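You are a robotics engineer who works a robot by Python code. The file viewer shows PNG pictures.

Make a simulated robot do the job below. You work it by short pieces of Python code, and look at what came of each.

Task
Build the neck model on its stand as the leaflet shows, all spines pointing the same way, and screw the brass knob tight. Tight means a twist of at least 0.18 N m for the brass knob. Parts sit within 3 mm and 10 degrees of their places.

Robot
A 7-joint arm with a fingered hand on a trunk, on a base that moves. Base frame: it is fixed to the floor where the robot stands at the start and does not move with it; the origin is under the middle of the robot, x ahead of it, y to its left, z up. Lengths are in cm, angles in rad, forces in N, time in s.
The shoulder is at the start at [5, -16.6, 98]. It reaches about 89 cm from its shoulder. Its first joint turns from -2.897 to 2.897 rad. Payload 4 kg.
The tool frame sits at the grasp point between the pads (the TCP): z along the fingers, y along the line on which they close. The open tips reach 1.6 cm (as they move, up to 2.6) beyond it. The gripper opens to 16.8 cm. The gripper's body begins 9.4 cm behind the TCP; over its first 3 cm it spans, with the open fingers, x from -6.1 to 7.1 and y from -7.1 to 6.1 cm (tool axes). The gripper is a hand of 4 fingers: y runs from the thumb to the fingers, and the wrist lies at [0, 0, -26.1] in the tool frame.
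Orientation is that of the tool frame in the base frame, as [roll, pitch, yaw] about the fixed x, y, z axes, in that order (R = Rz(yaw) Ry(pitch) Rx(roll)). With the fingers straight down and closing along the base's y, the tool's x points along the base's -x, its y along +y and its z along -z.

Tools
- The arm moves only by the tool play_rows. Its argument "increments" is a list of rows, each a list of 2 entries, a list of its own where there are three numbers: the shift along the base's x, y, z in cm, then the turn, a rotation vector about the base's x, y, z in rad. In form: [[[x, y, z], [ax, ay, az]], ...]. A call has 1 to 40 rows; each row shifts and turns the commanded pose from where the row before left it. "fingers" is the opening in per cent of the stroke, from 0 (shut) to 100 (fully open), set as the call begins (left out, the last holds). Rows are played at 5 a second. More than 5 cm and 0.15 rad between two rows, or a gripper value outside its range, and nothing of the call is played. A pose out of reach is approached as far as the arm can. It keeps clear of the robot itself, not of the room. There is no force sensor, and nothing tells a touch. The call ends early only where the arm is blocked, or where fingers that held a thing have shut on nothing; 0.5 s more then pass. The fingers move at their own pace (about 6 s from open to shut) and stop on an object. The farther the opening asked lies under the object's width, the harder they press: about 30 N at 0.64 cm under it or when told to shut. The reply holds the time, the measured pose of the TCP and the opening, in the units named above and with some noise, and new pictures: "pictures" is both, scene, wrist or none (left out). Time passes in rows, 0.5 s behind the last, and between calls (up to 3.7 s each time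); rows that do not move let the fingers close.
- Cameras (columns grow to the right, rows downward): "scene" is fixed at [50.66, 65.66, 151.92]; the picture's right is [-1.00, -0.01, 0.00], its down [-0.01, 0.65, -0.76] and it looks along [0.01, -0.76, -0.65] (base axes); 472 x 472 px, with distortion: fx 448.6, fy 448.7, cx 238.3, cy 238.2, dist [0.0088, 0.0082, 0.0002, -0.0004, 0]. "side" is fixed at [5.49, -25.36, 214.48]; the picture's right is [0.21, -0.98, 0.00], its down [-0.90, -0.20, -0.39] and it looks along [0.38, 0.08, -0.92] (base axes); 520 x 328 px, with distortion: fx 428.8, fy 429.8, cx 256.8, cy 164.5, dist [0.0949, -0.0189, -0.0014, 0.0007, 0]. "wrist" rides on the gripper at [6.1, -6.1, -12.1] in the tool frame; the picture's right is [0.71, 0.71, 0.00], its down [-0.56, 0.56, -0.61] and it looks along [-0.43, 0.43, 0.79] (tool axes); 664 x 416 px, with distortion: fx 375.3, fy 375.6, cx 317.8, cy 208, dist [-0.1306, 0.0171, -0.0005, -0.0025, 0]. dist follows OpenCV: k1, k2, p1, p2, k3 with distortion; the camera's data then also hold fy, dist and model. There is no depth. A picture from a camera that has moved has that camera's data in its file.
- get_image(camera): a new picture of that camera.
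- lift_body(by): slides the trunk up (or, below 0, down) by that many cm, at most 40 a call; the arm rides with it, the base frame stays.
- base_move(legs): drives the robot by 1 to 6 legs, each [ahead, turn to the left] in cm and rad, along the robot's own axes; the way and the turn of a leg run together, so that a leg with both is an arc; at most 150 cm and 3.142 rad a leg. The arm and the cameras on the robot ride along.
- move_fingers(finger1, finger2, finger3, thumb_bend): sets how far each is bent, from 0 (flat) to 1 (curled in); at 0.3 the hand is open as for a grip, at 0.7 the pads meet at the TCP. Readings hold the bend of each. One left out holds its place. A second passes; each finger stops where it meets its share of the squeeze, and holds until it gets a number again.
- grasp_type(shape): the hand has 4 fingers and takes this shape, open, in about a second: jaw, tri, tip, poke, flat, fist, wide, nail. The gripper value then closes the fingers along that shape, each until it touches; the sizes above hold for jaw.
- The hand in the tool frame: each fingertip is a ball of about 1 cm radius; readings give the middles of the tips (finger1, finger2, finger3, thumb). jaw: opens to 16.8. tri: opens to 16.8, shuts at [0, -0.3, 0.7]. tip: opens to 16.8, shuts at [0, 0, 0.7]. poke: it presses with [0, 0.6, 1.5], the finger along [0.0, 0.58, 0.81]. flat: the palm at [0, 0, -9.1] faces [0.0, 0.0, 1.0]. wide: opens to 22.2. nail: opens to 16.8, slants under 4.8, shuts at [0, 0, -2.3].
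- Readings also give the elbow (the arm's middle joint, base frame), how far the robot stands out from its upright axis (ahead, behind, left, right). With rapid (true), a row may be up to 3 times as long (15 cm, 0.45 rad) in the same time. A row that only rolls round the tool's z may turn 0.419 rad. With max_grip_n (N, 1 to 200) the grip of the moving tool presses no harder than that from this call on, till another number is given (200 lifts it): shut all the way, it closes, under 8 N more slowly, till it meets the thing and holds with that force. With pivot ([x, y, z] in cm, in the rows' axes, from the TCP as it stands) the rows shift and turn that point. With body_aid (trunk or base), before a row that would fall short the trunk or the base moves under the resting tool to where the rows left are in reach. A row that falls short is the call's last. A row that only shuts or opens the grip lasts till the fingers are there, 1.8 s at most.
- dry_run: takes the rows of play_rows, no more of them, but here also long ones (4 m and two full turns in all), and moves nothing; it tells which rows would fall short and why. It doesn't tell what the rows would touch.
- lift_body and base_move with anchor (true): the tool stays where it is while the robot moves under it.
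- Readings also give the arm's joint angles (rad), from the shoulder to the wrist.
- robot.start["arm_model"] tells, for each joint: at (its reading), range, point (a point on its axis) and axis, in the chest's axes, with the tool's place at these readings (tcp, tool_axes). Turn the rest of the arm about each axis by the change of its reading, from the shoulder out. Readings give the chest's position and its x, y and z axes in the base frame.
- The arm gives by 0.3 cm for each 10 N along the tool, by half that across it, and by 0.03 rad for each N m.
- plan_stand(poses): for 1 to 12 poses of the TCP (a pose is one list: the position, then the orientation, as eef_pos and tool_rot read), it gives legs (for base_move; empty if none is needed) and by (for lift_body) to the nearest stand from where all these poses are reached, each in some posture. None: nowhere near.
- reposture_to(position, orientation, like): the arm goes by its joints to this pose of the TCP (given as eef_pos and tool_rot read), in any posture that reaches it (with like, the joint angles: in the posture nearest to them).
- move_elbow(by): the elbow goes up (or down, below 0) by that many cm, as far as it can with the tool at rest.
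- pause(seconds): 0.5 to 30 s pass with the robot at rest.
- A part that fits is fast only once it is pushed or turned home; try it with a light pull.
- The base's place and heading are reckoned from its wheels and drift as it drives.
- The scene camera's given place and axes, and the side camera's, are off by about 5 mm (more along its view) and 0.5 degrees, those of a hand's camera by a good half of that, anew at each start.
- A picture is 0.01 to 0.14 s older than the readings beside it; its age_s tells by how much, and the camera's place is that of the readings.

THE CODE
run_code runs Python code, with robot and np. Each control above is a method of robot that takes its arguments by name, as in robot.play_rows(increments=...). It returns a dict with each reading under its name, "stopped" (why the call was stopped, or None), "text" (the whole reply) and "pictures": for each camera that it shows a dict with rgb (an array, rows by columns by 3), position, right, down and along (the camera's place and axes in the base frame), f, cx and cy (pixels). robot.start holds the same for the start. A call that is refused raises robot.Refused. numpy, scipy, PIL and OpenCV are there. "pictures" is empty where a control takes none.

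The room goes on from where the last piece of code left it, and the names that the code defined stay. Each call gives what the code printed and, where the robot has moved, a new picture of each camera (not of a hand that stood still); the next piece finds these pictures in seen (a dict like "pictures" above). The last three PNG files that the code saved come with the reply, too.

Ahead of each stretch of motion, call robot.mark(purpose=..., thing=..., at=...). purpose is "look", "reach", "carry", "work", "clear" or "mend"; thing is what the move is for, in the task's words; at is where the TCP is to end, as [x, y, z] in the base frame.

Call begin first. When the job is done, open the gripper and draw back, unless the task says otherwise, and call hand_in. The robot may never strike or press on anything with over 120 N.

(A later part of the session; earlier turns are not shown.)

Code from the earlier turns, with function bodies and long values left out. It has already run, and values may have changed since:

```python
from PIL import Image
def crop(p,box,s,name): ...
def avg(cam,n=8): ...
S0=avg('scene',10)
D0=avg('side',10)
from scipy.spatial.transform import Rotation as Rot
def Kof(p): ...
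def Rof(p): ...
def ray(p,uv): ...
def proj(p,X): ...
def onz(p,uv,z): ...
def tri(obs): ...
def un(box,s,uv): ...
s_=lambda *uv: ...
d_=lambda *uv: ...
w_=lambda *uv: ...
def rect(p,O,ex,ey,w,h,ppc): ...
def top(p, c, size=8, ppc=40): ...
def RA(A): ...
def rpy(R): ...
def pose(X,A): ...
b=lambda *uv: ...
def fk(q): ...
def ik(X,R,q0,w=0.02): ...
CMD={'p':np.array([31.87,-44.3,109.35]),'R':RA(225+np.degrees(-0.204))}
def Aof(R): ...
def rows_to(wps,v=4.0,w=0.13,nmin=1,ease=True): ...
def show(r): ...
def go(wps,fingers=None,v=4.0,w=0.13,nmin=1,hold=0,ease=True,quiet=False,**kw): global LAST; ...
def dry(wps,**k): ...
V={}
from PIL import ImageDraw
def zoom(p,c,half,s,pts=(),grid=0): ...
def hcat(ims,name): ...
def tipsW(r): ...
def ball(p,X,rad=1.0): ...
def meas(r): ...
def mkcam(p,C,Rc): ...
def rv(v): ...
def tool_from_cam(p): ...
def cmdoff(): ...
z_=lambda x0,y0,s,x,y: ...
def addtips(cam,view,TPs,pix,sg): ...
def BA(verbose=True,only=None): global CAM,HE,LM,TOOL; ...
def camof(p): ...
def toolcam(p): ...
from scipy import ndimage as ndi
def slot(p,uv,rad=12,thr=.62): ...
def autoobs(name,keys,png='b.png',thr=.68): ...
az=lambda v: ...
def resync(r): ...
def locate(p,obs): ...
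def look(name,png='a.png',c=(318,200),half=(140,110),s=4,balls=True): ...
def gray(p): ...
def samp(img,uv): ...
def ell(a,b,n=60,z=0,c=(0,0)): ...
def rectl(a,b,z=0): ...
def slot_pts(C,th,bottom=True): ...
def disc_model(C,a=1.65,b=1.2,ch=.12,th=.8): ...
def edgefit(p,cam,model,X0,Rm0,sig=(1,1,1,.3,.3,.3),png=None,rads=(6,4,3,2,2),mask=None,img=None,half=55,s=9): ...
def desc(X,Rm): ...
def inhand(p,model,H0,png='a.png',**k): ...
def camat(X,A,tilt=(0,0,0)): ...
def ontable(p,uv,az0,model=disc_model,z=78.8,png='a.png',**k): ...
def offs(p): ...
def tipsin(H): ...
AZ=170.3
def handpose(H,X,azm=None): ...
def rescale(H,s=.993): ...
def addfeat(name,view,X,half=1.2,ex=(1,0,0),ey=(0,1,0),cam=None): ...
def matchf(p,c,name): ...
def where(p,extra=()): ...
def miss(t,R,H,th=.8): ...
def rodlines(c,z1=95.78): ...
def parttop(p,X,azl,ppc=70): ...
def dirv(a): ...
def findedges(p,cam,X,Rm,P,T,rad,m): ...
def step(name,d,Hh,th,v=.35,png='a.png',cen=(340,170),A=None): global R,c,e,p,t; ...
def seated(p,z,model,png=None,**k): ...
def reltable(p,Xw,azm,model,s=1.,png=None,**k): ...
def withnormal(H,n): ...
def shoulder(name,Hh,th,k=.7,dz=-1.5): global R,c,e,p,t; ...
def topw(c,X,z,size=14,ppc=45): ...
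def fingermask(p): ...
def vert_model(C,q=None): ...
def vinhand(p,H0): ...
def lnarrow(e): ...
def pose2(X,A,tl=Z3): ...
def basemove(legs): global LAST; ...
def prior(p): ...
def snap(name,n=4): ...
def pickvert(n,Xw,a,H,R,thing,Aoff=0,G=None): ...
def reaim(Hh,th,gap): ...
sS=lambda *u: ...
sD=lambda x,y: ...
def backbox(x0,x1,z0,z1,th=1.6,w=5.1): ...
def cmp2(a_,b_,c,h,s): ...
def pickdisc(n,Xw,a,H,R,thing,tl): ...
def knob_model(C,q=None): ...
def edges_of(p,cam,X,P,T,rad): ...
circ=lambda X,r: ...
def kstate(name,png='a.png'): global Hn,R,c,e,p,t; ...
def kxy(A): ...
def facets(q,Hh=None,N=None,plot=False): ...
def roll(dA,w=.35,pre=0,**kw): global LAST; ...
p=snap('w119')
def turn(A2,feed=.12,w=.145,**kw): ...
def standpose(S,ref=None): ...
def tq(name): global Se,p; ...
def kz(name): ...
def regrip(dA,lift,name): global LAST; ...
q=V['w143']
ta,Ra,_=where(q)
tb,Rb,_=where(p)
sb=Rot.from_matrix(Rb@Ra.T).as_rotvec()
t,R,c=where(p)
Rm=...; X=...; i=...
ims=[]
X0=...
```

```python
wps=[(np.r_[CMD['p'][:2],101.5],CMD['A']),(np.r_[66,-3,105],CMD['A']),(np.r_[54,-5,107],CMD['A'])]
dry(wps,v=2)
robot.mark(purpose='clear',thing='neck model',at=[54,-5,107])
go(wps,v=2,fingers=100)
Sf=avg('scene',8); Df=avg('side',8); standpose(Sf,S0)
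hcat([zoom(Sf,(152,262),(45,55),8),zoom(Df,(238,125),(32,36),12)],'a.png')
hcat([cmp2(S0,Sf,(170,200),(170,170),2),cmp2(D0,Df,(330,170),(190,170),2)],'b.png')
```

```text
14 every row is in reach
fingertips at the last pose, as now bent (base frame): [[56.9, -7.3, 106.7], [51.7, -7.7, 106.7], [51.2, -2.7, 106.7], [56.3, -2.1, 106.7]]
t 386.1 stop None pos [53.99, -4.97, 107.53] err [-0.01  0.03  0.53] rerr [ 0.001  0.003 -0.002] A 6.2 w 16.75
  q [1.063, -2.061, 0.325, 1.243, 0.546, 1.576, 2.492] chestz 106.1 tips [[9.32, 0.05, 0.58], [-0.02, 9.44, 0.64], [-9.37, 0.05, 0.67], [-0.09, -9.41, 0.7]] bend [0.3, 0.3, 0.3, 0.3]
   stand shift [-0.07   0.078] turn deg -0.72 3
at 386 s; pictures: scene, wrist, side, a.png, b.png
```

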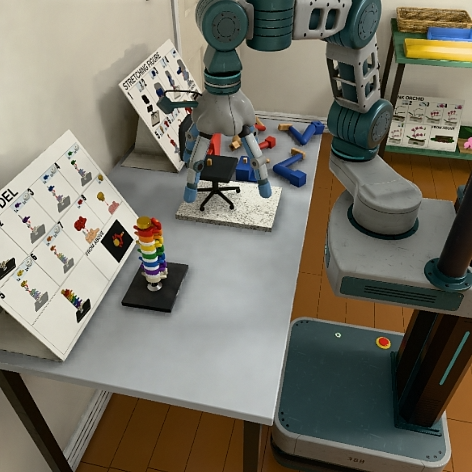

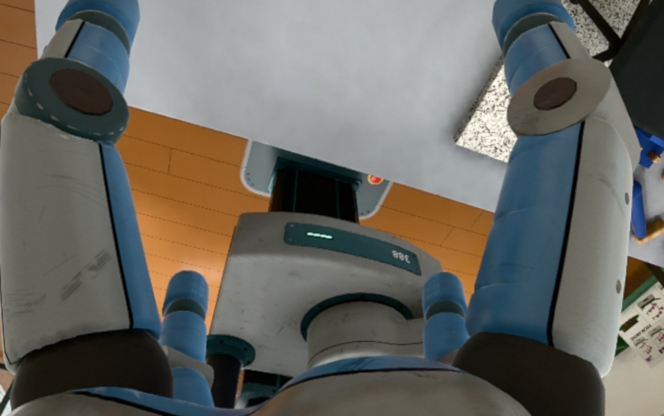

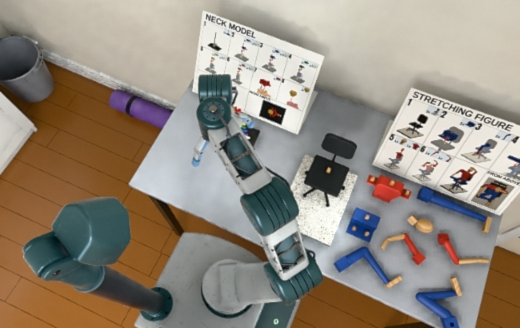

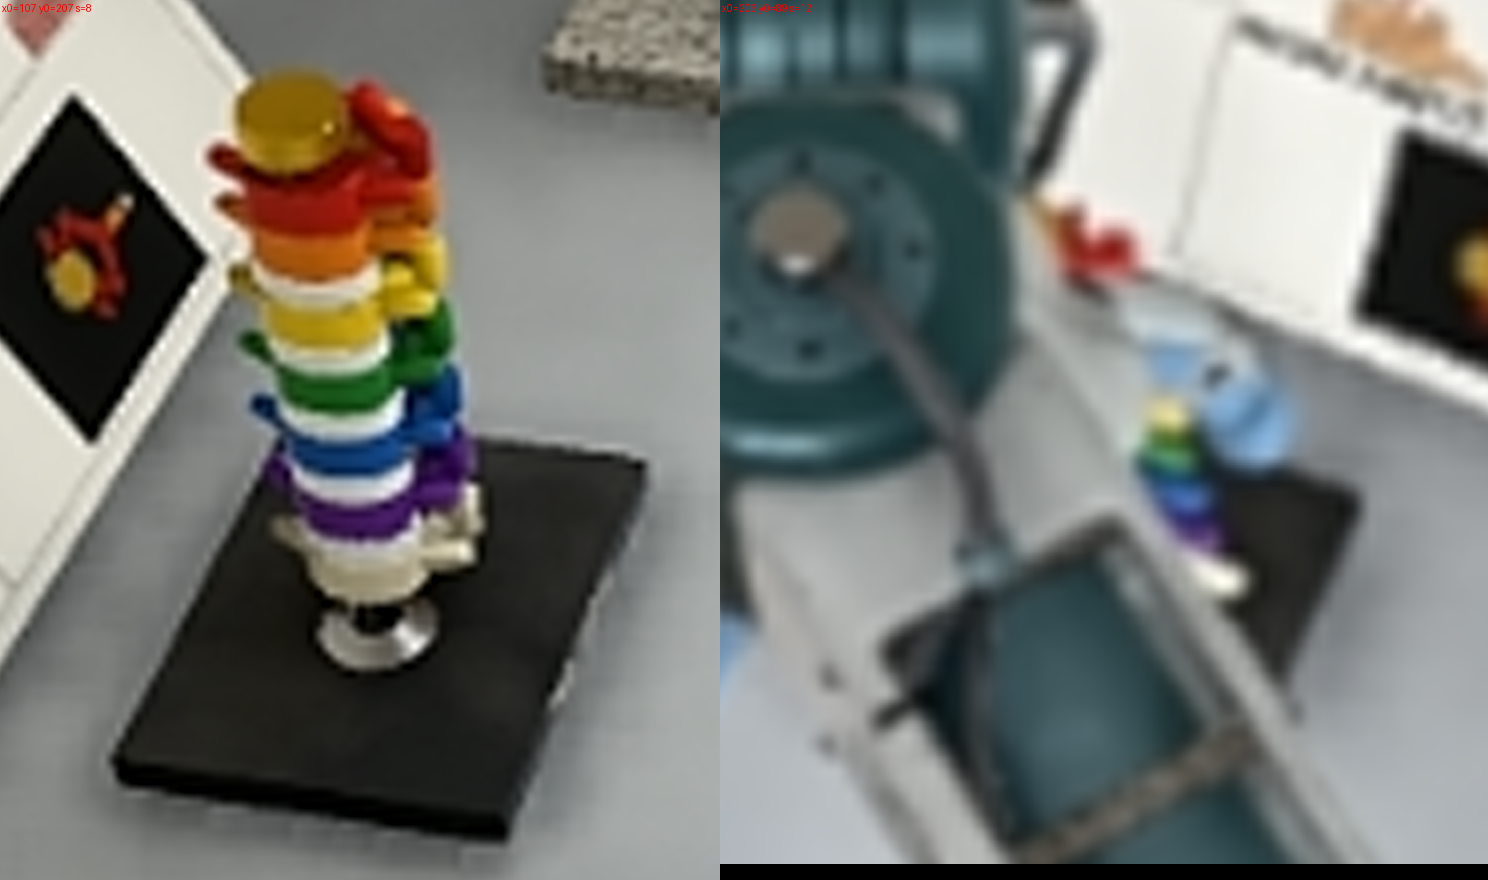

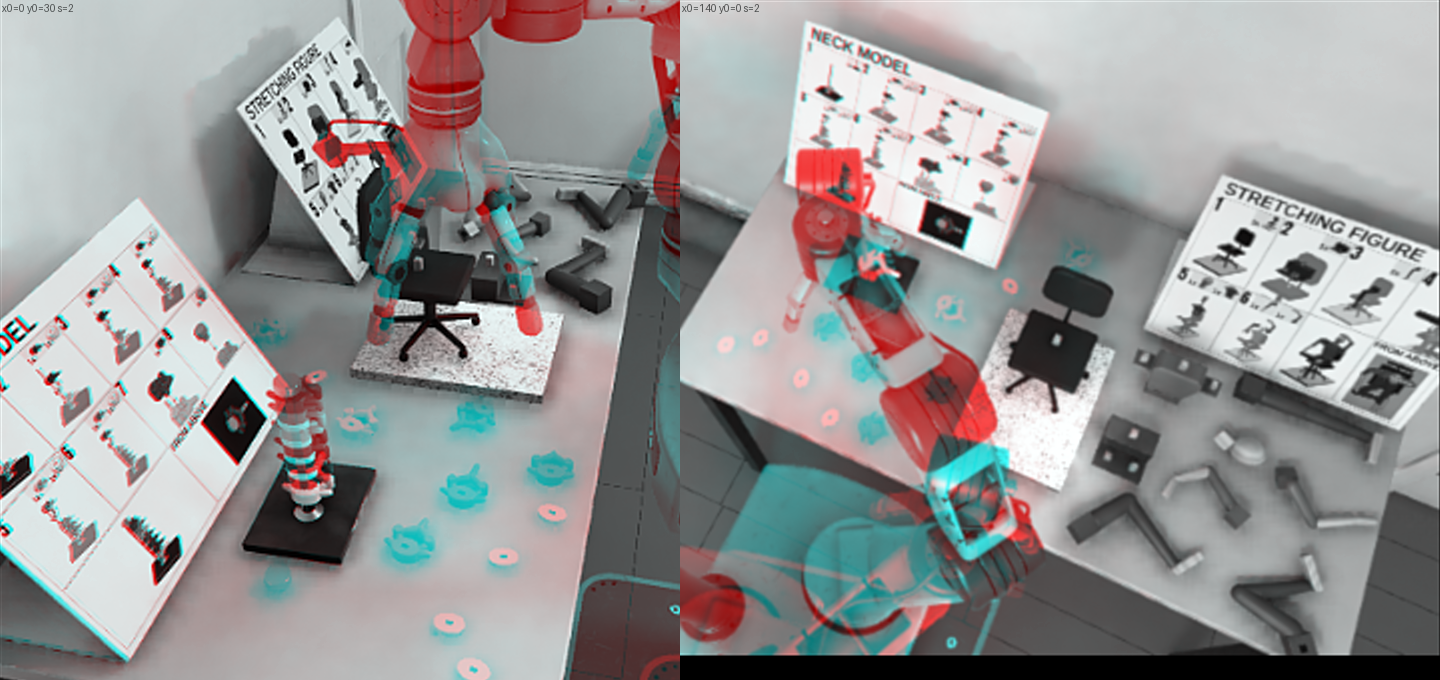

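Request:
hand_in()

```text
Handed in.
```

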